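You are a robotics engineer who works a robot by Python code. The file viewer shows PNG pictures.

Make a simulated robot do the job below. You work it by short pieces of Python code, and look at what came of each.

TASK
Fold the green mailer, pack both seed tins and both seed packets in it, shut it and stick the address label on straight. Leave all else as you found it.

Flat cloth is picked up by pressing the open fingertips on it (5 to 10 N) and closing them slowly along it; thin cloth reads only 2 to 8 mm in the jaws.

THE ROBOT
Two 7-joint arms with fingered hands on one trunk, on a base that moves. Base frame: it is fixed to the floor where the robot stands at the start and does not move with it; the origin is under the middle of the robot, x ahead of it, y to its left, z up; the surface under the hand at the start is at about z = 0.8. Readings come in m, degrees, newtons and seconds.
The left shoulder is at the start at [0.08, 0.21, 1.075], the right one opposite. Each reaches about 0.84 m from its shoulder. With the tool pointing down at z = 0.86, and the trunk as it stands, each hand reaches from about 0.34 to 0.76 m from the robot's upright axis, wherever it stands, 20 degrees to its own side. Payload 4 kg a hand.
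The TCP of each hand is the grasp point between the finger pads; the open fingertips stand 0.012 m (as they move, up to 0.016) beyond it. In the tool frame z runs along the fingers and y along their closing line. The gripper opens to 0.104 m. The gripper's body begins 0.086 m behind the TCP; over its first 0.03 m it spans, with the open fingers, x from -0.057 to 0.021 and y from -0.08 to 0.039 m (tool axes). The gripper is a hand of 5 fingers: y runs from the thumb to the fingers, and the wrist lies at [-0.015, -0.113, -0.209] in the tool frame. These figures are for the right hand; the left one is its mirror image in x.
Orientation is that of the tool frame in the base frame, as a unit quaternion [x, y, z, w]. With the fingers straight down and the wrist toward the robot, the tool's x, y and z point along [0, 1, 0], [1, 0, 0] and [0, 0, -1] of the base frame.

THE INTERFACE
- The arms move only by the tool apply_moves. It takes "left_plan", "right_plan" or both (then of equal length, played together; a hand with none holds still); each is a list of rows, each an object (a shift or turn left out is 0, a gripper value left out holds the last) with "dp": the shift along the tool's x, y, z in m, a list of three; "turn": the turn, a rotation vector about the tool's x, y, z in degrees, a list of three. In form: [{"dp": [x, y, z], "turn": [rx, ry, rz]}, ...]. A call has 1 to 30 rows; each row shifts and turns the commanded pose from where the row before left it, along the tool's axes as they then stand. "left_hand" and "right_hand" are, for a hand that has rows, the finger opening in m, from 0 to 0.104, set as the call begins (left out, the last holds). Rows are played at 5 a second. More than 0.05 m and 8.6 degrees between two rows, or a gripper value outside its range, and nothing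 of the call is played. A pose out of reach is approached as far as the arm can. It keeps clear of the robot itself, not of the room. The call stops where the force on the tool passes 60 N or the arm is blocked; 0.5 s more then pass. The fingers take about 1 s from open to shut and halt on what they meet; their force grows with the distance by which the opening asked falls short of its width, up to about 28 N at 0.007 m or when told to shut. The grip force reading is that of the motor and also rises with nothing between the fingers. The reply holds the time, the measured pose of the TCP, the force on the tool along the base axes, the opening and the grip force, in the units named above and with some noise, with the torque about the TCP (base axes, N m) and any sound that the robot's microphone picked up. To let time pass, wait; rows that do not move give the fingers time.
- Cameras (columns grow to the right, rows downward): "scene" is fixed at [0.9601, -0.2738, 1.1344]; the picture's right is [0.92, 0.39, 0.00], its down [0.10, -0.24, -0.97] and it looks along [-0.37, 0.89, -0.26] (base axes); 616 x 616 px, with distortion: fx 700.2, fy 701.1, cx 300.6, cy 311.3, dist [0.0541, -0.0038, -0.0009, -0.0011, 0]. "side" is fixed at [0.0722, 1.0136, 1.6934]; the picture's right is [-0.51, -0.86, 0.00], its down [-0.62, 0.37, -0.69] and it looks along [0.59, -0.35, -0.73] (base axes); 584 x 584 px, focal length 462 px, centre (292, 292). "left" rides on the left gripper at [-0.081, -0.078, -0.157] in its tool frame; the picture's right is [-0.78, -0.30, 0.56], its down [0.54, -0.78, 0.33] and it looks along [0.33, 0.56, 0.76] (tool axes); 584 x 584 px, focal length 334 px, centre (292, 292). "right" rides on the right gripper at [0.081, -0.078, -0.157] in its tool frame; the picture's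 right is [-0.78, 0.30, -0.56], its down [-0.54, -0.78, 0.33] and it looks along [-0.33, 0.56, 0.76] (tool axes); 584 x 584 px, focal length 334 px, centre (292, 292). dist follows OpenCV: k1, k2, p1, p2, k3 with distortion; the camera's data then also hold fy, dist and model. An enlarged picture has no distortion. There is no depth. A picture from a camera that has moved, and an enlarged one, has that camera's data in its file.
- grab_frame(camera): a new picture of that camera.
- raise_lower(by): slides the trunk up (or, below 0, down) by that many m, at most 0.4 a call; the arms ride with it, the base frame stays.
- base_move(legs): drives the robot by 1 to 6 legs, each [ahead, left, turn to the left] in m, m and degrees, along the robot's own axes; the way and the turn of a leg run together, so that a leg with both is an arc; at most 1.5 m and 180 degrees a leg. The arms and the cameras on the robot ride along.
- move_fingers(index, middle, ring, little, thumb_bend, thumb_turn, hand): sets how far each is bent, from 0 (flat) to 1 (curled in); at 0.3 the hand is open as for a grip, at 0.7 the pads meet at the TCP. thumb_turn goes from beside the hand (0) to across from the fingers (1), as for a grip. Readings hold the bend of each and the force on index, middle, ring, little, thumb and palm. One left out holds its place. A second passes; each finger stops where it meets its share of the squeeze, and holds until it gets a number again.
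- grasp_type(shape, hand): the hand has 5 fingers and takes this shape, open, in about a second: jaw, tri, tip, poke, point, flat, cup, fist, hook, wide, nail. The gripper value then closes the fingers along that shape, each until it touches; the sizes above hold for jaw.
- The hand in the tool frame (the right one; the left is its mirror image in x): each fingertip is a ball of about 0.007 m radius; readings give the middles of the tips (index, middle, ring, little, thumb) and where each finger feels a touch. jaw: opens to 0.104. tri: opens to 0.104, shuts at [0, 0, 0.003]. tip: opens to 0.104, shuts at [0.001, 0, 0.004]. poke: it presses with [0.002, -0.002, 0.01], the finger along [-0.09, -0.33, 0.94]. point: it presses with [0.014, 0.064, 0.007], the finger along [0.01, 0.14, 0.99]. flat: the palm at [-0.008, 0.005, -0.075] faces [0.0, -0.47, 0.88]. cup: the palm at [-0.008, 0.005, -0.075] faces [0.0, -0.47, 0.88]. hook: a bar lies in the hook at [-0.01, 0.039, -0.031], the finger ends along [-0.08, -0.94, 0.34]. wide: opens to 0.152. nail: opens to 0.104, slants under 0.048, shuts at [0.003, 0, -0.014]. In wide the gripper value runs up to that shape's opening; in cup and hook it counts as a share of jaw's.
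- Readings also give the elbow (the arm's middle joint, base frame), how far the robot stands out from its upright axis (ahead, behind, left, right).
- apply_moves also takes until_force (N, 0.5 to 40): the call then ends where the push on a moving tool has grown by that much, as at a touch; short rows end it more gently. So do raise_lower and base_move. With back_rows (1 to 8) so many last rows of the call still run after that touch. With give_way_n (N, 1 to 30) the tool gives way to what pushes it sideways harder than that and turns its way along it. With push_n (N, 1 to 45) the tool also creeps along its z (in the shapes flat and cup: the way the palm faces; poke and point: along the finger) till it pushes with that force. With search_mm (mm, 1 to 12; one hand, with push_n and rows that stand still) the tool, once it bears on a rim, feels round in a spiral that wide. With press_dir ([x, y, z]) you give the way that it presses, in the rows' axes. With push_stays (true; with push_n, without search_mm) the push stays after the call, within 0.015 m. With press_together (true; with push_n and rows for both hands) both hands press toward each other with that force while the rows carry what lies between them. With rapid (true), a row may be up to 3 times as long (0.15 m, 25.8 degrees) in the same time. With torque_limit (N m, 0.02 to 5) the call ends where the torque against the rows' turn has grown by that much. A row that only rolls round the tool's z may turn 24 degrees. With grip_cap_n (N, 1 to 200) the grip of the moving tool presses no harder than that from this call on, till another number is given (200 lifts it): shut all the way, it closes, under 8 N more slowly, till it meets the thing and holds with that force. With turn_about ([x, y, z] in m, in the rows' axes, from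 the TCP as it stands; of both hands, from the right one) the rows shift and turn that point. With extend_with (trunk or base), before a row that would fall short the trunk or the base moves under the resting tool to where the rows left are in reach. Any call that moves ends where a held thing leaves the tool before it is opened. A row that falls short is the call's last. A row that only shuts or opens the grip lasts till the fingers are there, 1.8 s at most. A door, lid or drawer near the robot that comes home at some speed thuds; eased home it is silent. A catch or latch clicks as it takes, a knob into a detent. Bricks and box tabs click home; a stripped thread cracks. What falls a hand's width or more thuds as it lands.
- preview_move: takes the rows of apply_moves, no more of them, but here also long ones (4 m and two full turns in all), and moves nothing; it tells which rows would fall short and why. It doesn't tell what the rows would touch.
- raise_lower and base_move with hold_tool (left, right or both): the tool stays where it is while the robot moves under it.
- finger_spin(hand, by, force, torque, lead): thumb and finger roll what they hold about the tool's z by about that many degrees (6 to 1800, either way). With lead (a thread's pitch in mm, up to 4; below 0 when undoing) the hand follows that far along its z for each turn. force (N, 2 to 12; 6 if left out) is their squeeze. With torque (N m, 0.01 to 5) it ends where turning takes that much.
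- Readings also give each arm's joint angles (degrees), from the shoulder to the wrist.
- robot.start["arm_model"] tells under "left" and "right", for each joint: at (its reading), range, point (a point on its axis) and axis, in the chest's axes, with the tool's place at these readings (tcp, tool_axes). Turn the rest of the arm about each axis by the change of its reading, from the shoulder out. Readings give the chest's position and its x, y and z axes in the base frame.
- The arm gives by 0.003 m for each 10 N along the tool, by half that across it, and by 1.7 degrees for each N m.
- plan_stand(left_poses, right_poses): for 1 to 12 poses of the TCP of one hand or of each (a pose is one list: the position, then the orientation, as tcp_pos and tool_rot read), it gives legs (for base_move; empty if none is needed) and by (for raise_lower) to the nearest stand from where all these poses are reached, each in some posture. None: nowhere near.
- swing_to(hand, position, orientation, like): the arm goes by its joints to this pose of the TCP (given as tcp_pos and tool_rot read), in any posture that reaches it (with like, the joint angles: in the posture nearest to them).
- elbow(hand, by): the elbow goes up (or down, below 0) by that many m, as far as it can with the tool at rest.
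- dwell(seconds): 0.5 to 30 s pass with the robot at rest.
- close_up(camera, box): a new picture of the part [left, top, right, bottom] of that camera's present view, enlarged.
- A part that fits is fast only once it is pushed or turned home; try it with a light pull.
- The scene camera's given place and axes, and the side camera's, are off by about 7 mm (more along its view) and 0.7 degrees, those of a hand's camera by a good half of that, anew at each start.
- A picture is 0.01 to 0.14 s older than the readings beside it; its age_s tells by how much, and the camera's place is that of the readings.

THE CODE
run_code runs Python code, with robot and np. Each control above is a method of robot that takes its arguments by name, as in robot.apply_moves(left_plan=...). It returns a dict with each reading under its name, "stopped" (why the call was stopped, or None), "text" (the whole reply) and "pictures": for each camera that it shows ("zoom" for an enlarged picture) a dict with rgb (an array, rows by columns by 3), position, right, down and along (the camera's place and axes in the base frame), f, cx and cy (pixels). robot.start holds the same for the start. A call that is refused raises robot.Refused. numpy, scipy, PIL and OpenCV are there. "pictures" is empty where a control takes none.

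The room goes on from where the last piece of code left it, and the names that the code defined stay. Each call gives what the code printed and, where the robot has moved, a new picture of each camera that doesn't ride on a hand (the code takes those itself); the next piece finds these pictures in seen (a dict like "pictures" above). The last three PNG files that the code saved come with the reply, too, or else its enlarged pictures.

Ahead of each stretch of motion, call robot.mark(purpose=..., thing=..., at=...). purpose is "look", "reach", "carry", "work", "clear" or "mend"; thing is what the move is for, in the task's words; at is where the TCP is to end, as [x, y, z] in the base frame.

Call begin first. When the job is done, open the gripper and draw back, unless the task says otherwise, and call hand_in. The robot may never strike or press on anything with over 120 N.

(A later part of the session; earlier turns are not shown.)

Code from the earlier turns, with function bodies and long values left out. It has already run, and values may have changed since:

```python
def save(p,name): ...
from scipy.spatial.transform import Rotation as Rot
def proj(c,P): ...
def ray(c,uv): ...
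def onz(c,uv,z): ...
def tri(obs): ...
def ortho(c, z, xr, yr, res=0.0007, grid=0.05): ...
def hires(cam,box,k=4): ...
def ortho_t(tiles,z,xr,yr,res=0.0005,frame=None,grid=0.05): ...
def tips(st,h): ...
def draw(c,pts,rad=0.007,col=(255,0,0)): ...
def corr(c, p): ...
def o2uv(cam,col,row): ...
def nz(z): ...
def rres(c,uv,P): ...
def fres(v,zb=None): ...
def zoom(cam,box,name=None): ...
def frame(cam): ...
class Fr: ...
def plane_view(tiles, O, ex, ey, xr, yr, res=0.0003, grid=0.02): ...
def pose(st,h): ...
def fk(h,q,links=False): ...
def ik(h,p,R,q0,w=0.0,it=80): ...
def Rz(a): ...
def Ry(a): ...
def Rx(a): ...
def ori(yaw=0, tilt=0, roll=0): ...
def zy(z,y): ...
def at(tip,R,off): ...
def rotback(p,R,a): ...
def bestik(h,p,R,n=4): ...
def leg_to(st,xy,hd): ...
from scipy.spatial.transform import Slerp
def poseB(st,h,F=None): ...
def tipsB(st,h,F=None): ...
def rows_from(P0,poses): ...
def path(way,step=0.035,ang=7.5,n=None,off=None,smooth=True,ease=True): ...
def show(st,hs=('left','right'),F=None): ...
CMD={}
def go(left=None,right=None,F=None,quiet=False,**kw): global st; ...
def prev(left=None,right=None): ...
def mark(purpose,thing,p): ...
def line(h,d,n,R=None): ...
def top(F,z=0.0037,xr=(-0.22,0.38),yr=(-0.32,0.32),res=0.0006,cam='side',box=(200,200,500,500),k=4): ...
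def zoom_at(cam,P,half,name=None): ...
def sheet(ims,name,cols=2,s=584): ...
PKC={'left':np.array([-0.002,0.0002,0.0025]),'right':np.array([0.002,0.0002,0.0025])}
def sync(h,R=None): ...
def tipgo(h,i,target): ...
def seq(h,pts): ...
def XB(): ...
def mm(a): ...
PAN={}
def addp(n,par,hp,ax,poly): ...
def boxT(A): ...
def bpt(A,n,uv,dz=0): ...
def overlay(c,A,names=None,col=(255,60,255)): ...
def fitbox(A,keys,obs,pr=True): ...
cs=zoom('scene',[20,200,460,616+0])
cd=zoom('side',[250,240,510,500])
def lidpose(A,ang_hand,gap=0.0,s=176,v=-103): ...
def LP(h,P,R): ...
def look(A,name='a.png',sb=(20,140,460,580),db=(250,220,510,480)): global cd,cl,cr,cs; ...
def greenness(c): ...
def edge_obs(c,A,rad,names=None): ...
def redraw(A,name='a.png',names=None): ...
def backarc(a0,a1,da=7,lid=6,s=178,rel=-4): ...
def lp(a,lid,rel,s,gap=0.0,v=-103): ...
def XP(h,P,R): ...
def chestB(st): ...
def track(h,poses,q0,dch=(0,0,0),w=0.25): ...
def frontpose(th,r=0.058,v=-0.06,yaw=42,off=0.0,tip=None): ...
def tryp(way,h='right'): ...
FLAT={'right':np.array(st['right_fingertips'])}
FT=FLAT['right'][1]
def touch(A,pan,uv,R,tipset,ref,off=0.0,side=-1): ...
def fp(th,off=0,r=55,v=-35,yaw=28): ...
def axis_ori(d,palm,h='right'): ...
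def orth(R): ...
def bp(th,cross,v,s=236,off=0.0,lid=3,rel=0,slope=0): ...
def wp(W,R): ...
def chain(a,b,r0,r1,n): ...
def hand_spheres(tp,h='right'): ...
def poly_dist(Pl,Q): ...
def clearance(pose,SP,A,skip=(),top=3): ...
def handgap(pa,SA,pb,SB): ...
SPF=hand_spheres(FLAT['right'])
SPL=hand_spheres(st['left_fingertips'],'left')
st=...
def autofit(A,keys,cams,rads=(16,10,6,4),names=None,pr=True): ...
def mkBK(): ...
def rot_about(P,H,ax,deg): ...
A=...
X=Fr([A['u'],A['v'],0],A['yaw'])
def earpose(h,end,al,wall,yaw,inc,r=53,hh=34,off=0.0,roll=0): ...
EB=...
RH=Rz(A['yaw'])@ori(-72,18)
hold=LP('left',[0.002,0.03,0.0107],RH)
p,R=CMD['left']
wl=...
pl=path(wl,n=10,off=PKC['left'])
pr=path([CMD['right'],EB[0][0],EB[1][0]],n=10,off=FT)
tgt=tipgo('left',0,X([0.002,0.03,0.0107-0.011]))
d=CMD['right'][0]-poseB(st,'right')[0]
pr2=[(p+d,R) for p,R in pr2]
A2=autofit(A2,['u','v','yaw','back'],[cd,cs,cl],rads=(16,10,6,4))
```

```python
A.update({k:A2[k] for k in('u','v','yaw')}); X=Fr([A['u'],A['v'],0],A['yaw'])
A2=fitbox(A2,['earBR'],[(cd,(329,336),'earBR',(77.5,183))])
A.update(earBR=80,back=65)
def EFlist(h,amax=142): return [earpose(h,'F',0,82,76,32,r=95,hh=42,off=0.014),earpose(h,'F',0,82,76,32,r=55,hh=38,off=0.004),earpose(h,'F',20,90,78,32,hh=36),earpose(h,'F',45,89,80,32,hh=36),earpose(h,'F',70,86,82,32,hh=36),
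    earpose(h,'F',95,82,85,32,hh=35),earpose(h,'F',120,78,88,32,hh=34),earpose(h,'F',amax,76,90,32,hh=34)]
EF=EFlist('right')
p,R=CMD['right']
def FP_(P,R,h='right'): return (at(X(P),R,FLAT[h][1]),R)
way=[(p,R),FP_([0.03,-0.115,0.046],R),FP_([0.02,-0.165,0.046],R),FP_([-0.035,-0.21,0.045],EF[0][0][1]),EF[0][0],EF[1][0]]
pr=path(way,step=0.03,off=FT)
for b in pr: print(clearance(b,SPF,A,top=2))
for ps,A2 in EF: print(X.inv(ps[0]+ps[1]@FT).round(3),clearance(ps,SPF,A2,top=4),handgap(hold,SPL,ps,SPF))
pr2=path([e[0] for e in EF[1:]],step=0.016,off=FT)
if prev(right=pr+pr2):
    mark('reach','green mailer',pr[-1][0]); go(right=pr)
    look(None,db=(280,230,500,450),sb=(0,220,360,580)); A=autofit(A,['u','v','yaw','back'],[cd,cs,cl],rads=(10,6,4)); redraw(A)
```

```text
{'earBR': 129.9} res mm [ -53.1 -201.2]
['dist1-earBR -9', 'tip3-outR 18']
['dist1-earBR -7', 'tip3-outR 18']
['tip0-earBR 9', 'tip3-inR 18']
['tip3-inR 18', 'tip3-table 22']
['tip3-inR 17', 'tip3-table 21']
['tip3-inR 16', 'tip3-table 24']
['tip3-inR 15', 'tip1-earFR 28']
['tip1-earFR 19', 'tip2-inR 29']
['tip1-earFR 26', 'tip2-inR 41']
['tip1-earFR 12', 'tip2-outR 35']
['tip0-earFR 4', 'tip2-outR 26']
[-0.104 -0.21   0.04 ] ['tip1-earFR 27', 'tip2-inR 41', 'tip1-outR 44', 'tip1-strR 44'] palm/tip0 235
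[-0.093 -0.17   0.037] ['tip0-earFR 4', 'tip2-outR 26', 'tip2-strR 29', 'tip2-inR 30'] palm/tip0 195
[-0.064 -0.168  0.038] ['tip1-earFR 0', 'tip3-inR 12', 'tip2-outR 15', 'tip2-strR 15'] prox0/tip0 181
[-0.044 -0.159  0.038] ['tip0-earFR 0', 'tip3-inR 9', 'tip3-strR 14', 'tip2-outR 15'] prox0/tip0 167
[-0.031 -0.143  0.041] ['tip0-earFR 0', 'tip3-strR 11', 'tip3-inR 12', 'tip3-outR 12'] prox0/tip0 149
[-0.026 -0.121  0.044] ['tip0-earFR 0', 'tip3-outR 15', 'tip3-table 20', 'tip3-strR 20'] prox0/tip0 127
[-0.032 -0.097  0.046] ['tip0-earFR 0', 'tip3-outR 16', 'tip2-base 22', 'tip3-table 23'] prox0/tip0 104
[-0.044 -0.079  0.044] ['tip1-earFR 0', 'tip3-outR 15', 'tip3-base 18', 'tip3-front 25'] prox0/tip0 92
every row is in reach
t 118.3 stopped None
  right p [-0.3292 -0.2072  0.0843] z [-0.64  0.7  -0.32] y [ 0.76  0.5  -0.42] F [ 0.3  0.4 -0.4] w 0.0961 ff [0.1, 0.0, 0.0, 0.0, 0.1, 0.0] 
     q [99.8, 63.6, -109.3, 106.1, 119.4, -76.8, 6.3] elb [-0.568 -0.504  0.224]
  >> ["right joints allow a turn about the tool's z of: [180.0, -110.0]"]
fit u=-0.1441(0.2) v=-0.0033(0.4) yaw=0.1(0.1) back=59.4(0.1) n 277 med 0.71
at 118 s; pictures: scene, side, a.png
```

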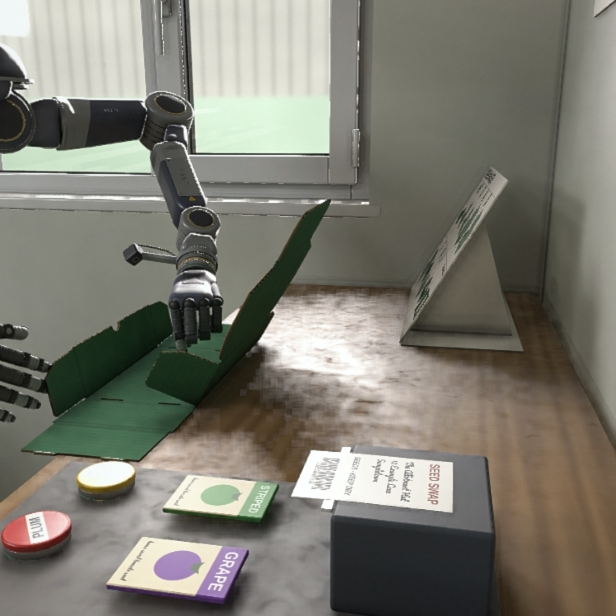

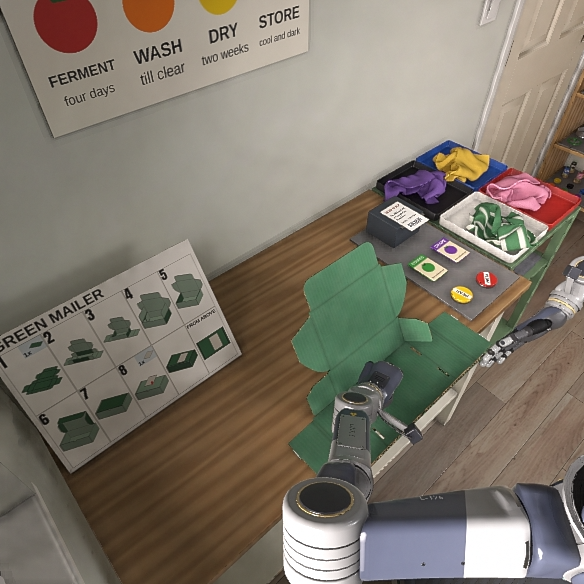

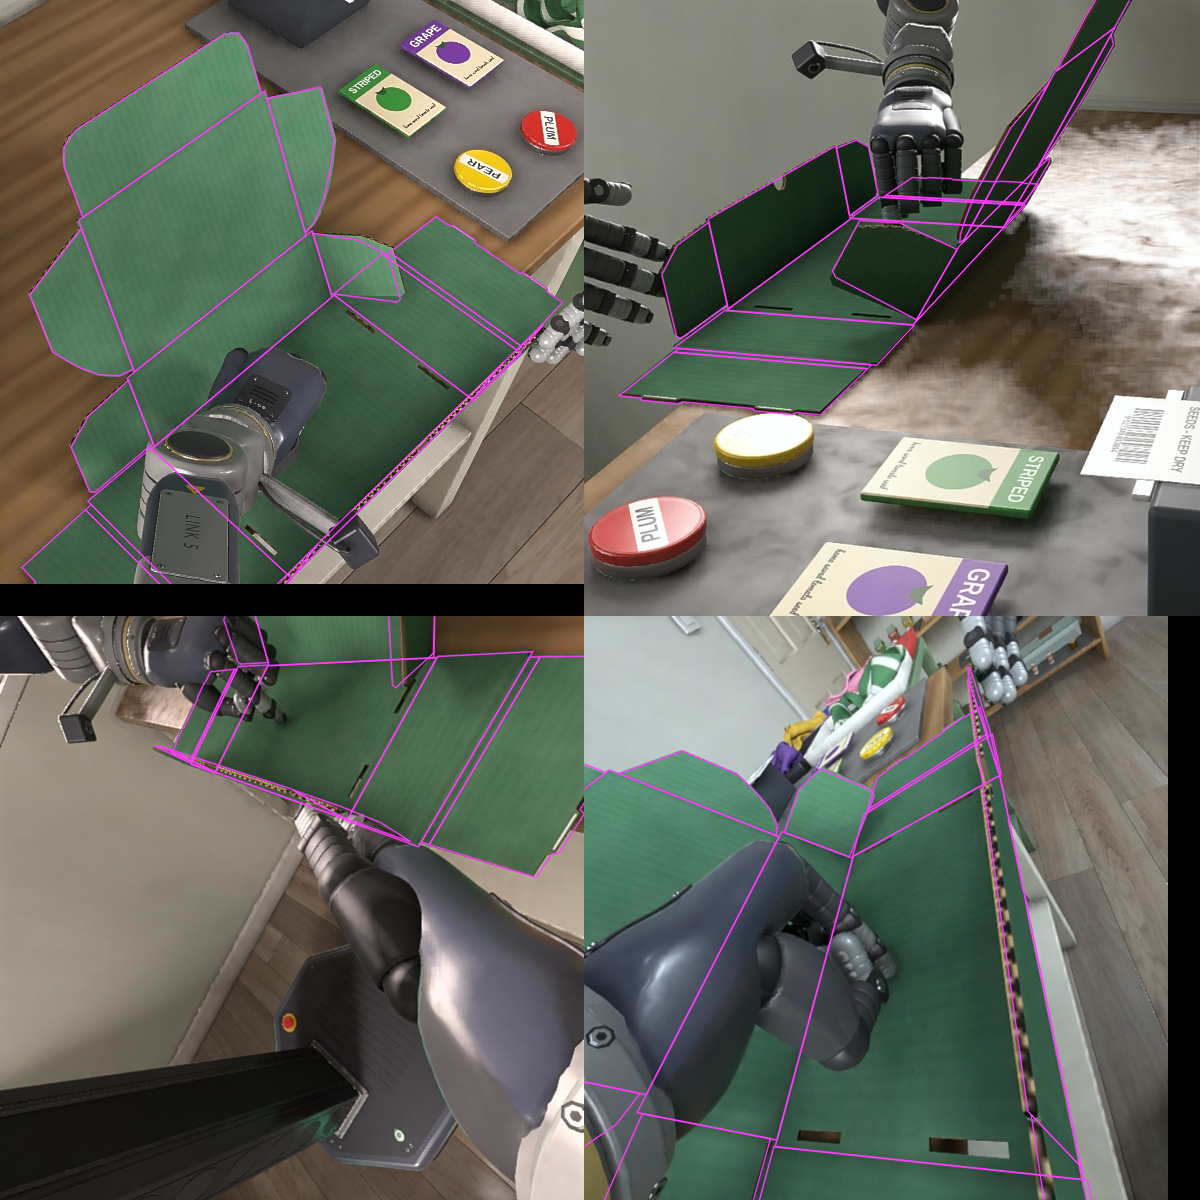

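```python
X=Fr([A['u'],A['v'],0],A['yaw'])
EF=EFlist('right',146)
d=CMD['right'][0]-poseB(st,'right')[0]; print('err',d)
pr2=path([CMD['right']]+[(e[0][0]+d,e[0][1]) for e in EF[2:]],step=0.016,off=FT)
mark('work','green mailer',pr2[-1][0]); go(right=pr2); print(X.inv(tipsB(st,'right')))
A2=dict(A,front=77,earFR=144); look(None,db=(280,230,500,450),sb=(0,220,360,580)); A2=autofit(A2,['u','v','yaw','back'],[cd,cs,cl],rads=(10,6,4)); redraw(A2)
```

```text
err [-0.0001  0.0004  0.0005]
t 121.0 stopped None
  right p [-0.2717 -0.1348  0.0912] z [-0.79  0.52 -0.33] y [ 0.62  0.67 -0.42] F [0.7 0.2 0.2] w 0.0961 ff [0.3, 0.4, 0.1, 0.1, 0.0, 0.0] 
     q [69.1, 62.3, -99.8, 95.9, 120.8, -75.2, 11.1] elb [-0.426 -0.495  0.214]
  >> ["right joints allow a turn about the tool's z of: [150.0, -100.0]"]
[[-0.0493 -0.0738  0.0703]
 [-0.0458 -0.0764  0.0435]
 [-0.0487 -0.0967  0.03  ]
 [-0.0533 -0.1296  0.0249]
 [-0.0564 -0.0982  0.117 ]]
fit u=-0.1441(0.2) v=-0.0036(0.3) yaw=0.1(0.1) back=59.4(0.1) n 248 med 0.62
at 121 s; pictures: scene, side, a.png
```

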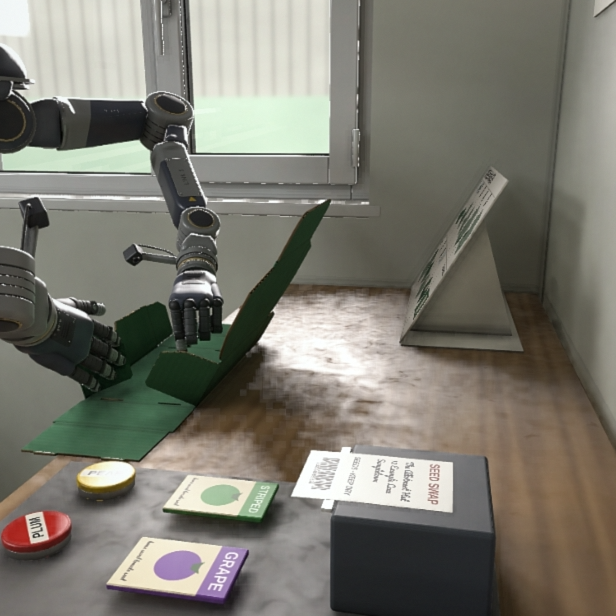

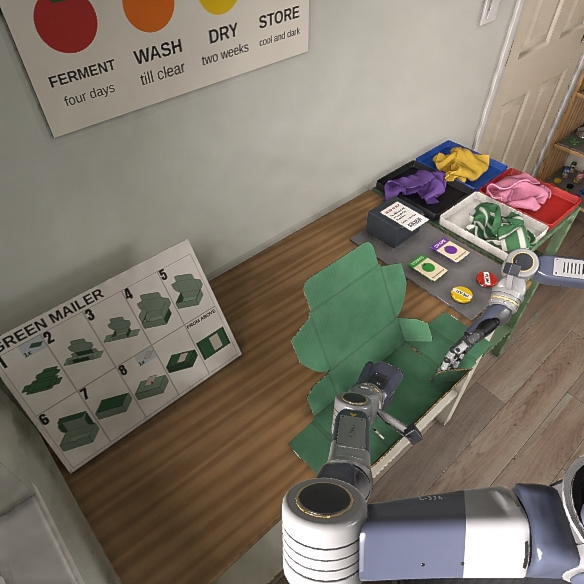

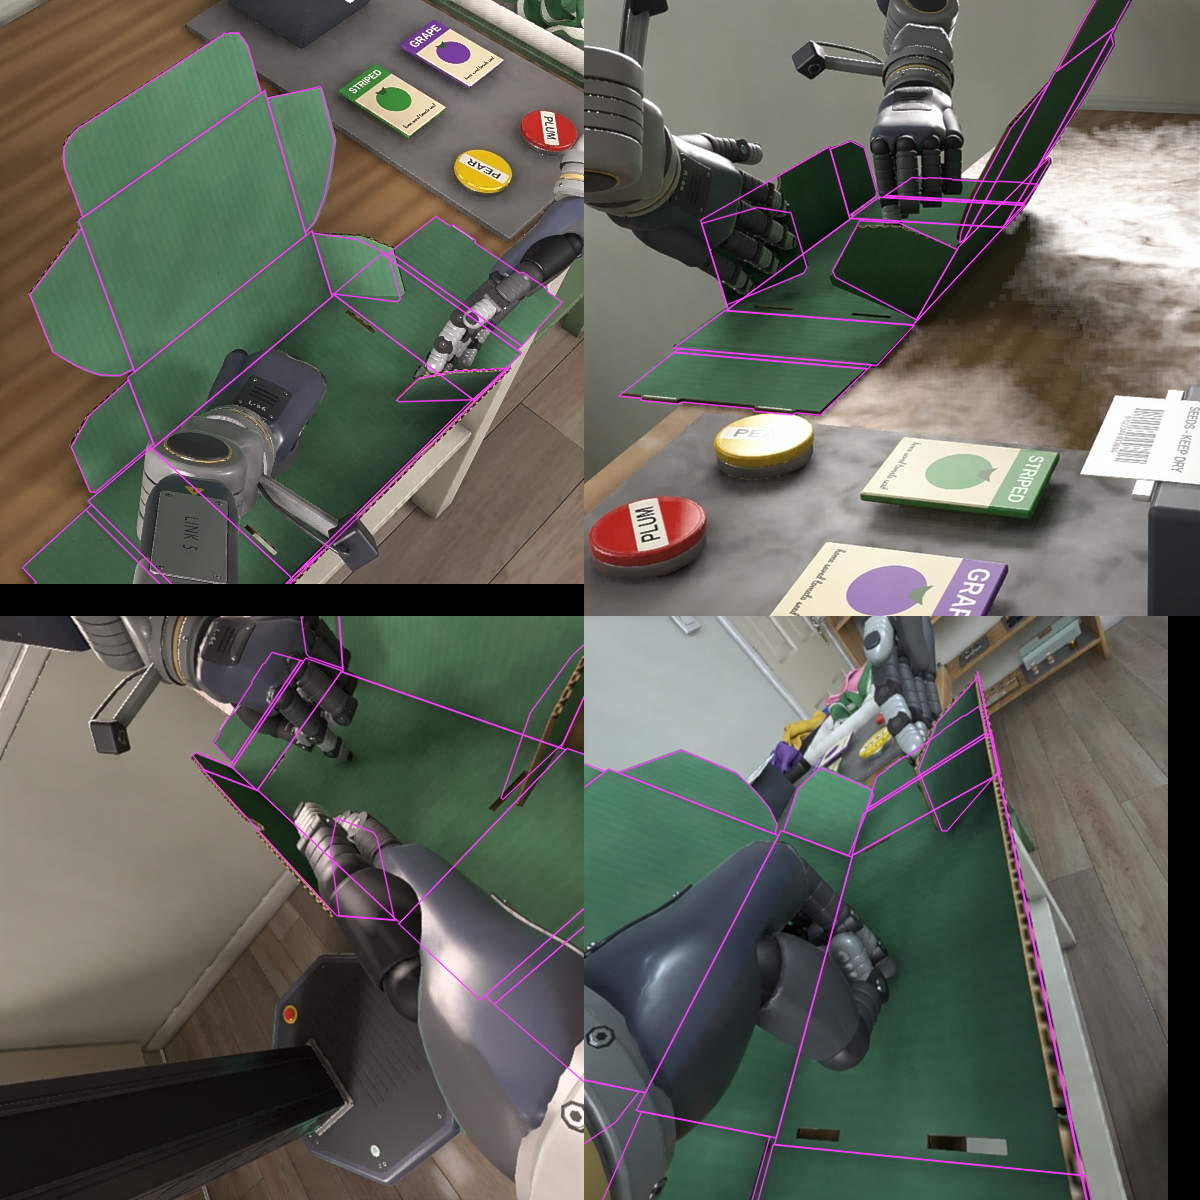

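```python
A.update(earFR=84,front=81)
JT={0.104:[[0.0065,0.0585,0.0026],[-0.0109,0.0593,0.0041],[-0.0276,0.0592,0.0005],[-0.0431,0.0567,-0.0191],[-0.0004,-0.059,0.0025]],
    0.05:[[0.0056,0.0319,0.0043],[-0.0106,0.0331,0.0041],[-0.0269,0.0337,0.0004],[-0.0425,0.0341,-0.0126],[0.0001,-0.0325,0.0031]],
    0.0:[[0.006,0.007,0.004],[-0.011,0.007,0.004],[-0.027,0.008,0],[-0.042,0.01,-0.012],[0,-0.008,0.003]]}
def jaw(w,h='right'):
    ks=sorted(JT); T=np.array([JT[k] for k in ks]); out=np.array([[np.interp(w,ks,T[:,i,j]) for j in range(3)] for i in range(5)])
    return out if h=='right' else out*[-1,1,1]
def solve_touch(A,pan,uv,R,tp,SP,ref=1,off=0.0,side=-1,skip=('thumb','tip4','wrist','cam','palm')):
    Rn,t=boxT(A)[pan]; n=Rn[:,2]*side; P=bpt(A,pan,uv); S,lab=SP; k=~np.isin(lab,list(skip)); S=S[k]
    for d in np.arange(0.09,-0.01,-0.0005):
        p=P+n*d-R@tp[ref]
        if (poly_dist((S[:,:3]@R.T+p-t)@Rn,PAN[pan][3])-S[:,3]).min()<=0: break
    return (p+n*off,R)
def sidepose(h,th,phi,yaw,tilt,w,uu,s,off=0.0,split=0.5):
    S='R' if h=='right' else 'L'; sg=-1 if h=='right' else 1
    A2=dict(A); A2['out'+S]=th; A2['str'+S]=phi*split; A2['in'+S]=phi*(1-split)
    if th>45: A2['earF'+S]=90; A2['earB'+S]=90
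    R=X.R@ori(-sg*yaw,tilt); tp=jaw(w,h); SP=hand_spheres(tp,h)
    return solve_touch(A2,'in'+S,(uu,sg*s),R,tp,SP,off=off),A2,SP
def SIDE(h,w=0.06): return [sidepose(h,0,0,68,38,w,-66,254,off=0.004),sidepose(h,15,2,70,38,w,-62,252),sidepose(h,35,4,76,36,w,-45,250),sidepose(h,60,5,84,32,w,-22,248),sidepose(h,88,6,88,26,w,-5,248),sidepose(h,90,35,88,18,w,0,250),sidepose(h,90,60,88,10,w,0,250),sidepose(h,90,78,88,5,w,0,250)]
SD=SIDE('right')
for ps,A2,SP in SD: print(X.inv(ps[0]+ps[1]@jaw(0.06)[1]).round(3),X.inv(ps[0]+ps[1]@jaw(0.06)[4]).round(3),clearance(ps,SP,A2,top=4),handgap(hold,SPL,ps,SP))
p,R=CMD['right']
out=[FP_([-0.025,-0.11,0.046],R),FP_([-0.03,-0.16,0.05],R)]
s0=SD[0][0]; pre=(s0[0]+[-0.008,-0.03,0.0],s0[1]); mid=(pre[0]+[0,-0.0,0.09],Slerp([0,1],Rot.from_matrix([R,pre[1]]))(0.8).as_matrix())
print(tryp(out+[mid,pre]+[e[0] for e in SD]))
```

```text
[-0.066 -0.254 -0.06 ] [-0.098 -0.306 -0.106] ['prox2-inR 4', 'dist3-table 7', 'prox3-mat 39', 'prox1-strR 60'] prox0/prox1 281
[-0.062 -0.259 -0.003] [-0.093 -0.312 -0.048] ['prox1-inR 0', 'tip3-table 8', 'tip3-mat 32', 'dist3-tins 55'] prox0/tip0 275
[-0.045 -0.241  0.06 ] [-0.07  -0.298  0.016] ['dist1-inR 0', 'tip4-table 40', 'tip0-strR 50', 'tip0-outR 56'] prox1/tip1 249
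[-0.022 -0.192  0.11 ] [-0.04  -0.255  0.071] ['dist1-inR 0', 'tip0-strR 46', 'tip0-outR 52', 'tip4-table 66'] palm/tip1 198
[-0.005 -0.125  0.132] [-0.018 -0.193  0.1  ] ['tip1-inR 0', 'tip0-strR 45', 'tip0-outR 52', 'tip2-earBR 54'] palm/tip1 134
[-0.    -0.092  0.129] [-0.014 -0.164  0.107] ['tip1-inR 0', 'tip4-strR 46', 'tip4-outR 48', 'tip2-earBR 52'] palm/tip1 100
[-0.    -0.072  0.113] [-0.014 -0.146  0.101] ['tip1-inR 0', 'tip4-strR 30', 'tip4-outR 32', 'tip4-earFR 39'] palm/dist1 77
[-0.    -0.063  0.098] [-0.014 -0.138  0.093] ['tip1-inR 0', 'tip4-strR 19', 'tip4-outR 19', 'tip4-earFR 27'] palm/dist1 61
every row is in reach
at 121 s; pictures: scene, side
```

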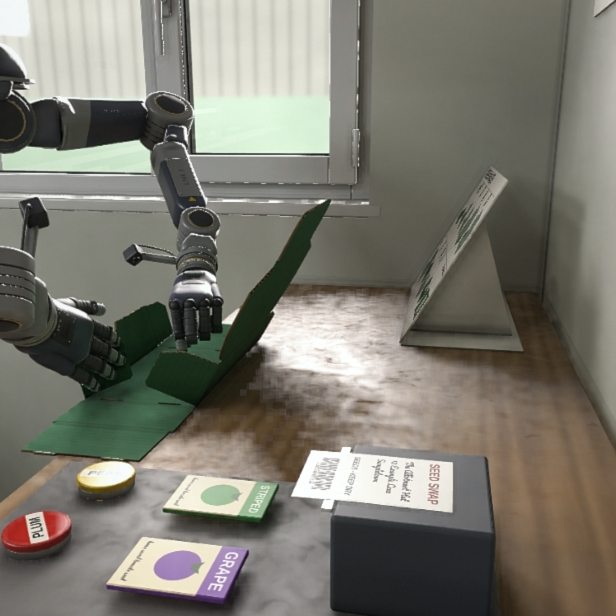

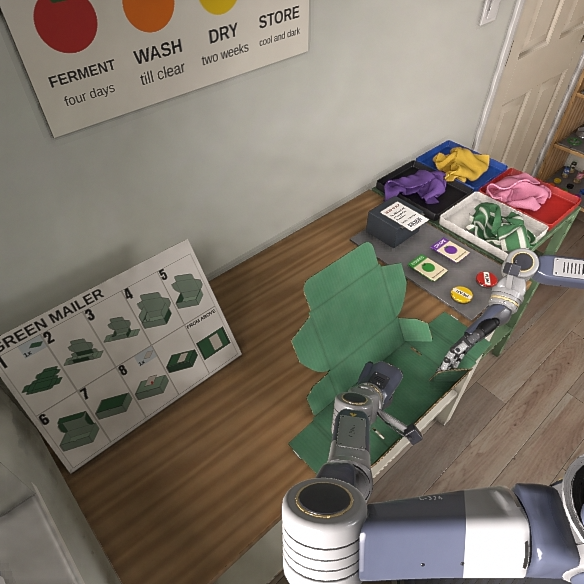

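```python
SPFs={'right':SPF,'left':hand_spheres(FLAT['left'],'left')}
def sideflat(h,th,phi,yaw,pitch,uu,s,off=0.0):
    S='R' if h=='right' else 'L'; sg=-1 if h=='right' else 1
    A2=dict(A); A2['out'+S]=th; A2['str'+S]=phi/2; A2['in'+S]=phi/2
    if th>45: A2['earF'+S]=90; A2['earB'+S]=90
    R=X.R@ori(-sg*yaw,52-pitch)
    return solve_touch(A2,'in'+S,(uu,sg*s),R,FLAT[h],SPFs[h],off=off),A2
def SFL(h,u0=-64): return [sideflat(h,0,0,66,10,u0,250,off=0.005),sideflat(h,14,4,68,10,u0+2,249),sideflat(h,35,6,74,12,-46,247),sideflat(h,60,6,82,18,-24,246),sideflat(h,84,6,88,24,-6,246)]
SF=SFL('right')
for ps,A2 in SF: print(X.inv(ps[0]+ps[1]@FT).round(3),clearance(ps,SPF,A2,top=4))
p,R=CMD['right']; s0=SF[0][0]
sl=Slerp([0,1],Rot.from_matrix([R,s0[1]]))
way=[(p,R),FP_([-0.028,-0.11,0.046],R),FP_([-0.035,-0.17,0.055],sl(0.12).as_matrix()),FP_([-0.07,-0.26,0.045],sl(0.7).as_matrix()),FP_([-0.078,-0.288,0.005],s0[1]),FP_([-0.072,-0.278,-0.017],s0[1]),s0]
pr=path(way,step=0.03,ang=8,off=FT); print(len(pr))
for b in pr: print(clearance(b,SPF,A,top=2))
pr2=path([e[0] for e in SF],step=0.022,off=FT); print(len(pr2))
prev(right=pr+pr2[:30-len(pr)])
```

```text
[-0.064 -0.25  -0.013] ['tip3-table 4', 'dist1-inR 5', 'tip3-mat 38', 'tip1-strR 49']
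[-0.062 -0.247  0.029] ['tip1-inR 0', 'tip3-table 15', 'tip3-mat 32', 'tip1-strR 47']
[-0.046 -0.226  0.074] ['tip1-inR 0', 'tip1-strR 45', 'palm-table 48', 'tip1-outR 51']
[-0.024 -0.185  0.112] ['tip1-inR 0', 'tip1-strR 44', 'tip1-outR 50', 'tip1-earFR 73']
[-0.006 -0.134  0.13 ] ['tip1-inR 0', 'tip1-strR 44', 'tip1-outR 50', 'tip2-earBR 53']
18
['dist1-earFR -9', 'tip3-outR 15']
['dist1-earFR -7', 'tip3-outR 17']
['tip0-earFR 12', 'tip3-strR 20']
['tip3-inR 24', 'tip3-table 29']
['tip3-inR 23', 'tip3-table 28']
['tip3-inR 22', 'tip3-table 28']
['tip3-inR 21', 'tip3-table 28']
['tip3-inR 21', 'tip3-table 29']
['tip3-inR 25', 'tip3-table 29']
['tip2-inR 27', 'tip3-table 30']
['tip2-inR 27', 'tip3-table 30']
['tip2-inR 28', 'tip3-table 30']
['tip3-table 27', 'tip1-inR 28']
['tip1-inR 22', 'tip3-table 22']
['tip1-inR 19', 'tip3-table 19']
['tip3-table 15', 'tip1-inR 15']
['tip3-table 8', 'tip1-inR 9']
['tip3-table 4', 'dist1-inR 5']
12
every row is in reach
at 121 s; pictures: scene, side
```

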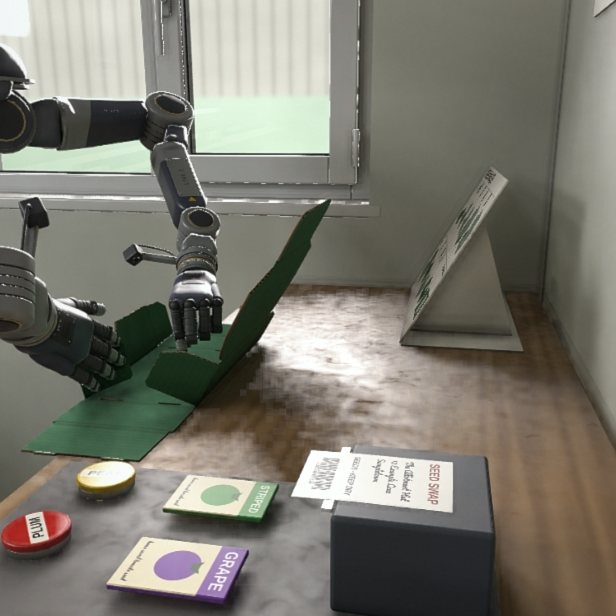

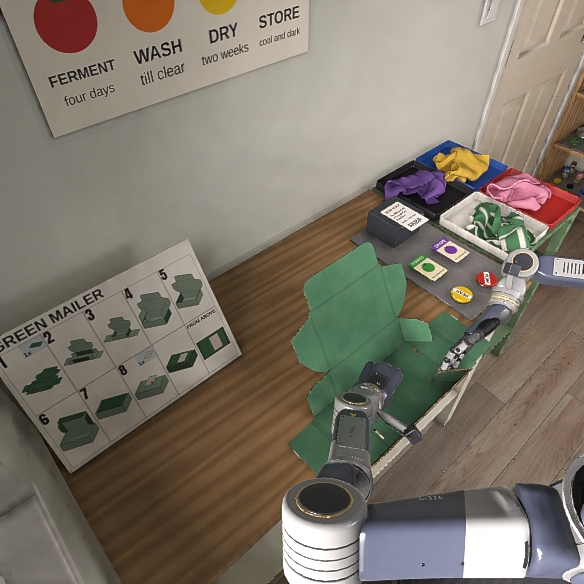

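```python
def SFL(h,u0=-61): return [sideflat(h,0,0,56,8,u0,244,off=0.005),sideflat(h,14,4,60,9,u0+2,245),sideflat(h,35,6,70,12,-46,246),sideflat(h,60,6,82,18,-24,246),sideflat(h,84,6,88,24,-6,246)]
SF=SFL('right'); s0=SF[0][0]; print(clearance(s0,SPF,A))
sl=Slerp([0,1],Rot.from_matrix([R,s0[1]]))
way=[(p,R),FP_([-0.028,-0.11,0.046],R),FP_([-0.035,-0.17,0.055],sl(0.12).as_matrix()),FP_([-0.07,-0.255,0.045],sl(0.7).as_matrix()),FP_([-0.082,-0.282,0.005],s0[1]),FP_([-0.076,-0.27,-0.017],s0[1]),s0]
pr=path(way,step=0.03,ang=8,off=FT); print([clearance(b,SPF,A,top=1) for b in pr[-7:]])
pr2=path([e[0] for e in SF],step=0.022,off=FT)
if prev(right=pr) and 'every' in tryp(pr[::2]+[pr[-1]]+pr2):
    mark('reach','green mailer',pr[-1][0]); go(right=pr); print(X.inv(tipsB(st,'right')))
    look(None,db=(280,230,500,450),sb=(0,220,360,580)); A=autofit(A,['u','v','yaw','back','front','earFR'],[cd,cs,cl],rads=(10,6,4)); redraw(A)
```

```text
['dist1-inR 4', 'tip3-table 10', 'tip1-strR 43']
[['tip2-inR 27'], ['tip1-inR 27'], ['tip1-inR 20'], ['tip1-inR 16'], ['tip1-inR 12'], ['tip1-inR 9'], ['dist1-inR 4']]
every row is in reach
t 125.3 stopped None
  right p [-0.2478 -0.2937 -0.1008] z [ 0.39  0.57 -0.72] y [0.4  0.6  0.69] F [-0.6 -0.6 -0.6] w 0.0961 ff [0.0, 0.0, 0.1, 0.0, 0.1, 0.0] 
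     q [106.6, 50.9, -129.6, 67.8, 157.0, -66.4, -134.6] elb [-0.585 -0.467  0.173]
  >> ["right joints allow a turn about the tool's z of: [0.0, -80.0]"]
[[-0.0849 -0.2401 -0.0162]
 [-0.0613 -0.2434 -0.0129]
 [-0.0463 -0.2643 -0.016 ]
 [-0.0421 -0.2969 -0.023 ]
 [-0.1327 -0.2618 -0.0286]]
fit u=-0.1442(0.2) v=-0.0038(0.3) yaw=0.1(0.1) back=59.3(0.1) front=76.4(0.2) earFR=73.4(1.5) n 283 med 0.55
at 125 s; pictures: scene, side, a.png
```

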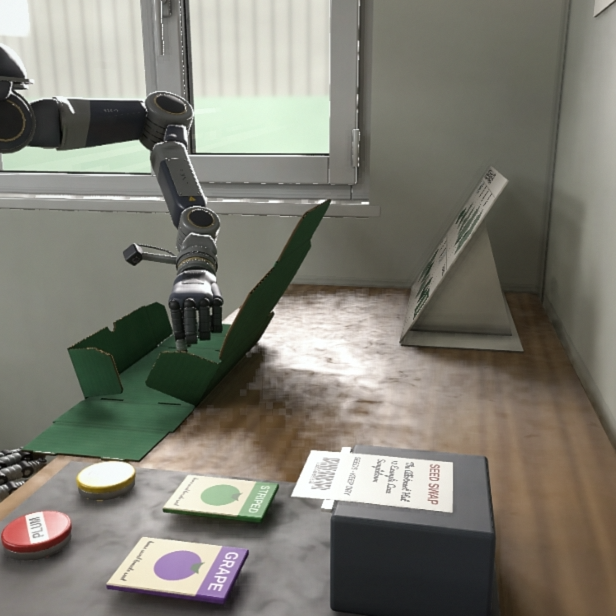

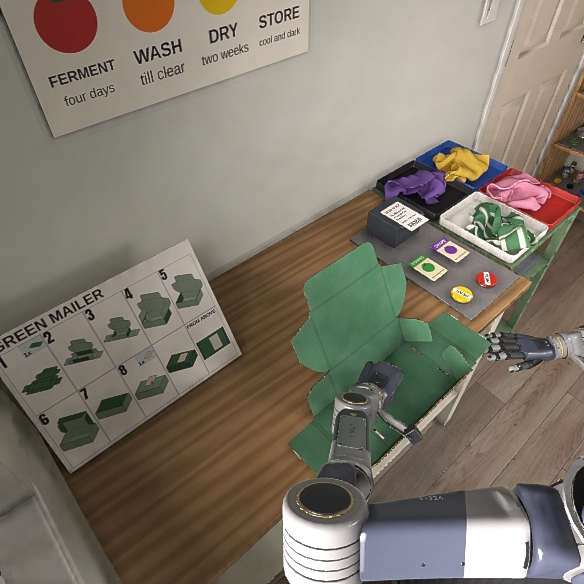

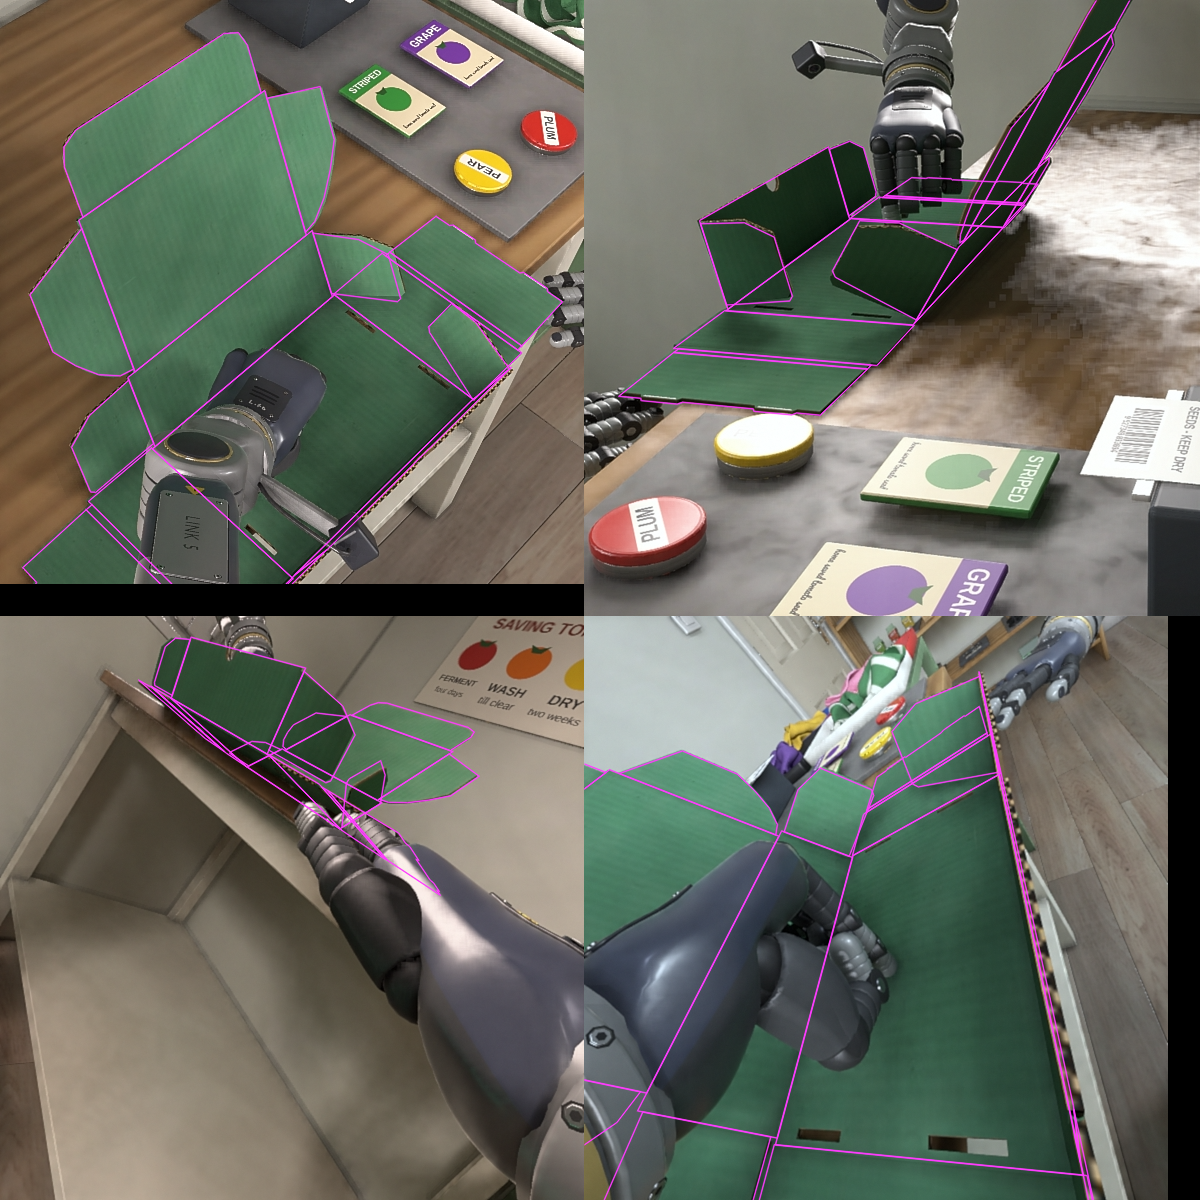

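```python
import inspect
print(A)
print({h:(np.round(CMD[h][0],4)) for h in CMD})
look(None,'s0',(0,220,360,580),(280,230,500,450))
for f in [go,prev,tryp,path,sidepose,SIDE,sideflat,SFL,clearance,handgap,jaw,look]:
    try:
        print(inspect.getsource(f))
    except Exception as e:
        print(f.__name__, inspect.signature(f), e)
```

```text
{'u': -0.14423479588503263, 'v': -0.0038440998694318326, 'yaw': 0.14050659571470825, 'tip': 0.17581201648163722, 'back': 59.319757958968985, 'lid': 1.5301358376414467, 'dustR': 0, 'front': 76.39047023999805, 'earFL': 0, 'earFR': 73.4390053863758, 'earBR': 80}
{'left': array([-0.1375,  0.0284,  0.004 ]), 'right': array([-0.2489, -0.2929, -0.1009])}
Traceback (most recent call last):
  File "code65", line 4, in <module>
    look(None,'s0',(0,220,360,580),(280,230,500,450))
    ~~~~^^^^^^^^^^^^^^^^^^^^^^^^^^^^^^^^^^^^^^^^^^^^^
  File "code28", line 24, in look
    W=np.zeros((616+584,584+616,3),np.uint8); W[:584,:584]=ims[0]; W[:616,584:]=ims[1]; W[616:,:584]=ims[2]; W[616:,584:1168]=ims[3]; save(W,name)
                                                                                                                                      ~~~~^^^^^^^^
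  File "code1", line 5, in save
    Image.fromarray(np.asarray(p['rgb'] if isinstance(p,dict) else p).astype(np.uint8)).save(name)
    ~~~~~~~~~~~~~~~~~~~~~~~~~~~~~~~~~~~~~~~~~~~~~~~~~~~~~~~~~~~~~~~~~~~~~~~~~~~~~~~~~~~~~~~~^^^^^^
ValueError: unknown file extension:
at 125 s; pictures: 381_zoom.png, 382_zoom.png
```

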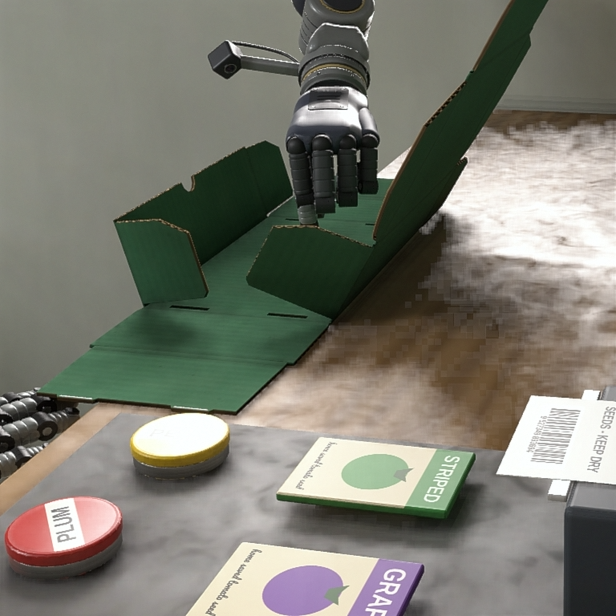

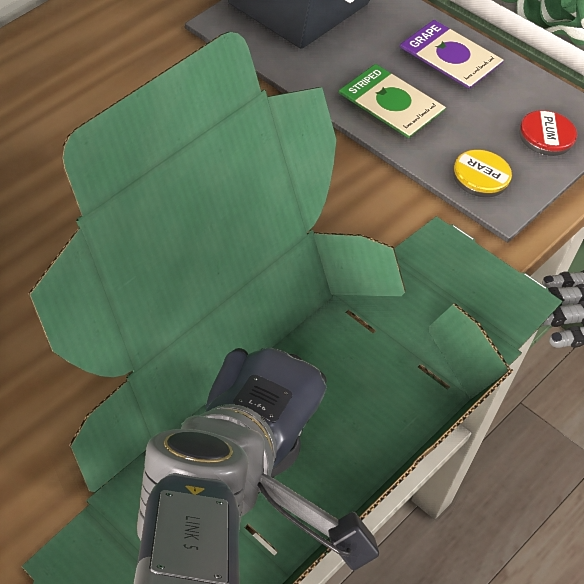

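```python
print(PAN)
print(len(SF),len(pr2))
for e in SF: print(np.round(X.inv(e[0][0]) if hasattr(X,'inv') else e[0][0],4), np.round(e[0][1],2).tolist(), e[1:] )
```

```text
{'base': (None, None, None, array([[-0.074 , -0.118 ,  0.0019],
       [ 0.074 , -0.118 ,  0.0019],
       [ 0.074 ,  0.118 ,  0.0019],
       [-0.074 ,  0.118 ,  0.0019]])), 'front': ('base', array([-0.074 ,  0.    ,  0.0019]), array([0., 1., 0.]), array([[-0.074 , -0.115 ,  0.0019],
       [-0.145 , -0.115 ,  0.0019],
       [-0.145 ,  0.115 ,  0.0019],
       [-0.074 ,  0.115 ,  0.0019]])), 'back': ('base', array([0.074 , 0.    , 0.0019]), array([ 0., -1.,  0.]), array([[ 0.074 , -0.115 ,  0.0019],
       [ 0.145 , -0.115 ,  0.0019],
       [ 0.145 ,  0.115 ,  0.0019],
       [ 0.074 ,  0.115 ,  0.0019]])), 'lid': ('back', array([0.145 , 0.    , 0.0019]), array([ 0., -1.,  0.]), array([[ 0.145 , -0.107 ,  0.0019],
       [ 0.2895, -0.107 ,  0.0019],
       [ 0.2895,  0.107 ,  0.0019],
       [ 0.145 ,  0.107 ,  0.0019]])), 'tuck': ('lid', array([0.2895, 0.    , 0.0019]), array([ 0., -1.,  0.]), array([[ 0.2895, -0.1025,  0.0019],
       [ 0.334 , -0.1025,  0.0019],
       [ 0.348 , -0.097 ,  0.0019],
       [ 0.3545, -0.082 ,  0.0019],
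       [ 0.3545,  0.082 ,  0.0019],
       [ 0.348 ,  0.097 ,  0.0019],
       [ 0.334 ,  0.1025,  0.0019],
       [ 0.2895,  0.1025,  0.0019]])), 'dustL': ('lid', array([0.    , 0.107 , 0.0019]), array([1., 0., 0.]), array([[0.148 , 0.107 , 0.0019],
       [0.151 , 0.121 , 0.0019],
       [0.165 , 0.139 , 0.0019],
       [0.185 , 0.155 , 0.0019],
       [0.208 , 0.169 , 0.0019],
       [0.261 , 0.169 , 0.0019],
       [0.282 , 0.107 , 0.0019]])), 'earBL': ('back', array([0.    , 0.115 , 0.0019]), array([1., 0., 0.]), array([[0.0775, 0.115 , 0.0019],
       [0.0775, 0.181 , 0.0019],
       [0.081 , 0.185 , 0.0019],
       [0.1265, 0.185 , 0.0019],
       [0.1395, 0.16  , 0.0019],
       [0.1425, 0.115 , 0.0019]])), 'earFL': ('front', array([0.    , 0.115 , 0.0019]), array([1., 0., 0.]), array([[-0.0775,  0.115 ,  0.0019],
       [-0.0775,  0.181 ,  0.0019],
       [-0.081 ,  0.185 ,  0.0019],
       [-0.1265,  0.185 ,  0.0019],
       [-0.1395,  0.16  ,  0.0019],
       [-0.1425,  0.115 ,  0.0019]])), 'outL': ('base', array([0.    , 0.118 , 0.0019]), array([1., 0., 0.]), array([[-0.075 ,  0.118 ,  0.0019],
       [-0.075 ,  0.1895,  0.0019],
       [ 0.075 ,  0.1895,  0.0019],
       [ 0.075 ,  0.118 ,  0.0019]])), 'strL': ('outL', array([0.    , 0.1895, 0.0019]), array([1., 0., 0.]), array([[-0.071 ,  0.1895,  0.0019],
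       [-0.071 ,  0.196 ,  0.0019],
       [ 0.071 ,  0.196 ,  0.0019],
       [ 0.071 ,  0.1895,  0.0019]])), 'inL': ('strL', array([0.    , 0.196 , 0.0019]), array([1., 0., 0.]), array([[-0.071 ,  0.196 ,  0.0019],
       [-0.0685,  0.265 ,  0.0019],
       [-0.053 ,  0.265 ,  0.0019],
       [-0.051 ,  0.268 ,  0.0019],
       [-0.026 ,  0.268 ,  0.0019],
       [-0.024 ,  0.265 ,  0.0019],
       [ 0.024 ,  0.265 ,  0.0019],
       [ 0.026 ,  0.268 ,  0.0019],
       [ 0.051 ,  0.268 ,  0.0019],
       [ 0.053 ,  0.265 ,  0.0019],
       [ 0.0685,  0.265 ,  0.0019],
       [ 0.071 ,  0.196 ,  0.0019]])), 'dustR': ('lid', array([ 0.    , -0.107 ,  0.0019]), array([-1.,  0.,  0.]), array([[ 0.148 , -0.107 ,  0.0019],
       [ 0.151 , -0.121 ,  0.0019],
       [ 0.165 , -0.139 ,  0.0019],
       [ 0.185 , -0.155 ,  0.0019],
       [ 0.208 , -0.169 ,  0.0019],
       [ 0.261 , -0.169 ,  0.0019],
       [ 0.282 , -0.107 ,  0.0019]])), 'earBR': ('back', array([ 0.    , -0.115 ,  0.0019]), array([-1.,  0.,  0.]), array([[ 0.0775, -0.115 ,  0.0019],
       [ 0.0775, -0.181 ,  0.0019],
       [ 0.081 , -0.185 ,  0.0019],
       [ 0.1265, -0.185 ,  0.0019],
       [ 0.1395, -0.16  ,  0.0019],
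       [ 0.1425, -0.115 ,  0.0019]])), 'earFR': ('front', array([ 0.    , -0.115 ,  0.0019]), array([-1.,  0.,  0.]), array([[-0.0775, -0.115 ,  0.0019],
       [-0.0775, -0.181 ,  0.0019],
       [-0.081 , -0.185 ,  0.0019],
       [-0.1265, -0.185 ,  0.0019],
       [-0.1395, -0.16  ,  0.0019],
       [-0.1425, -0.115 ,  0.0019]])), 'outR': ('base', array([ 0.    , -0.118 ,  0.0019]), array([-1.,  0.,  0.]), array([[-0.075 , -0.118 ,  0.0019],
       [-0.075 , -0.1895,  0.0019],
       [ 0.075 , -0.1895,  0.0019],
       [ 0.075 , -0.118 ,  0.0019]])), 'strR': ('outR', array([ 0.    , -0.1895,  0.0019]), array([-1.,  0.,  0.]), array([[-0.071 , -0.1895,  0.0019],
       [-0.071 , -0.196 ,  0.0019],
       [ 0.071 , -0.196 ,  0.0019],
       [ 0.071 , -0.1895,  0.0019]])), 'inR': ('strR', array([ 0.    , -0.196 ,  0.0019]), array([-1.,  0.,  0.]), array([[-0.071 , -0.196 ,  0.0019],
       [-0.0685, -0.265 ,  0.0019],
       [-0.053 , -0.265 ,  0.0019],
       [-0.051 , -0.268 ,  0.0019],
       [-0.026 , -0.268 ,  0.0019],
       [-0.024 , -0.265 ,  0.0019],
       [ 0.024 , -0.265 ,  0.0019],
       [ 0.026 , -0.268 ,  0.0019],
       [ 0.051 , -0.268 ,  0.0019],
       [ 0.053 , -0.265 ,  0.0019],
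       [ 0.0685, -0.265 ,  0.0019],
       [ 0.071 , -0.196 ,  0.0019]]))}
5 11
[-0.1052 -0.2895 -0.1009] [[-0.83, 0.4, 0.39], [0.56, 0.6, 0.58], [0.0, 0.69, -0.72]] ({'u': -0.1440937817375933, 'v': -0.003322452653007167, 'yaw': 0.06082043278792799, 'tip': 0.17581201648163722, 'back': 59.43832772916087, 'lid': 1.5301358376414467, 'dustR': 0, 'front': 81, 'earFL': 0, 'earFR': 84, 'earBR': 80, 'outR': 0, 'strR': 0.0, 'inR': 0.0},)
[-0.1008 -0.2927 -0.0596] [[-0.87, 0.37, 0.34], [0.5, 0.63, 0.59], [0.0, 0.68, -0.73]] ({'u': -0.1440937817375933, 'v': -0.003322452653007167, 'yaw': 0.06082043278792799, 'tip': 0.17581201648163722, 'back': 59.43832772916087, 'lid': 1.5301358376414467, 'dustR': 0, 'front': 81, 'earFL': 0, 'earFR': 84, 'earBR': 80, 'outR': 14, 'strR': 2.0, 'inR': 2.0},)
[-0.0802 -0.2855 -0.0108] [[-0.94, 0.26, 0.22], [0.34, 0.72, 0.6], [0.0, 0.64, -0.77]] ({'u': -0.1440937817375933, 'v': -0.003322452653007167, 'yaw': 0.06082043278792799, 'tip': 0.17581201648163722, 'back': 59.43832772916087, 'lid': 1.5301358376414467, 'dustR': 0, 'front': 81, 'earFL': 0, 'earFR': 84, 'earBR': 80, 'outR': 35, 'strR': 3.0, 'inR': 3.0},)
[-0.0461 -0.2594  0.0354] [[-0.99, 0.11, 0.08], [0.14, 0.82, 0.55], [0.0, 0.56, -0.83]] ({'u': -0.1440937817375933, 'v': -0.003322452653007167, 'yaw': 0.06082043278792799, 'tip': 0.17581201648163722, 'back': 59.43832772916087, 'lid': 1.5301358376414467, 'dustR': 0, 'front': 81, 'earFL': 0, 'earFR': 90, 'earBR': 90, 'outR': 60, 'strR': 3.0, 'inR': 3.0},)
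[-0.0205 -0.2183  0.0615] [[-1.0, 0.03, 0.02], [0.03, 0.88, 0.47], [0.0, 0.47, -0.88]] ({'u': -0.1440937817375933, 'v': -0.003322452653007167, 'yaw': 0.06082043278792799, 'tip': 0.17581201648163722, 'back': 59.43832772916087, 'lid': 1.5301358376414467, 'dustR': 0, 'front': 81, 'earFL': 0, 'earFR': 90, 'earBR': 90, 'outR': 84, 'strR': 3.0, 'inR': 3.0},)
at 125 s; pictures: none, as the robot has not moved
```

```python
mark('work','green mailer (right side wall)',pr2[-1][0])
go(right=pr2)
show(st,['left'])
print(X.inv(tipsB(st,'right')))
look(None,'a.png',(0,220,360,580),(280,230,500,450))
A.update(outR=84,strR=2,inR=2,earFR=88,earBR=88)
A=autofit(A,['u','v','yaw','back','front','outR','inR'],[cd,cs,cl])
print(A)
redraw(A)
```

```text
t 128.0 stopped None
  right p [-0.1632 -0.2226  0.0618] z [ 0.02  0.47 -0.88] y [0.03 0.88 0.47] F [-0.1 -0.6 -0.3] w 0.0961 ff [0.0, 0.6, 0.0, 0.1, 0.0, 0.0] 
     q [72.7, 69.0, -100.2, 83.2, 137.4, -69.6, -94.3] elb [-0.437 -0.513  0.246]
  >> ["right joints allow a turn about the tool's z of: [70.0, -110.0]"]
t 128.0 stopped None
  left p [-0.1376  0.0271  0.0114] z [ 0.09 -0.31 -0.95] y [ 0.28 -0.91  0.32] F [-2.   3.  17.7] w 0.0002 ff [18.0, 0.1, 0.0, 0.0, 0.1, 0.0] 
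     q [45.3, 87.1, -126.8, 95.0, -6.3, 16.6, 77.6] elb [-0.309  0.406  0.349]
  >> ["right joints allow a turn about the tool's z of: [70.0, -110.0]"]
[[-0.029  -0.1455  0.1289]
 [-0.0056 -0.1345  0.128 ]
 [ 0.0165 -0.1456  0.1287]
 [ 0.0374 -0.1719  0.1287]
 [-0.058  -0.1909  0.1293]]
fit u=-0.1436(0.2) v=-0.0042(0.3) yaw=0.3(0.1) back=59.0(0.1) front=74.2(0.2) outR=80.1(0.7) inR=14.7(1.4) n 286 med 0.59
{'u': -0.1435977712265742, 'v': -0.004197352008061937, 'yaw': 0.28227899295313774, 'tip': 0.17581201648163722, 'back': 59.04179855711264, 'lid': 1.5301358376414467, 'dustR': 0, 'front': 74.19875870036635, 'earFL': 0, 'earFR': 88, 'earBR': 88, 'outR': 80.13345940423356, 'strR': 2, 'inR': 14.69823363882043}
at 128 s; pictures: scene, side, a.png
```

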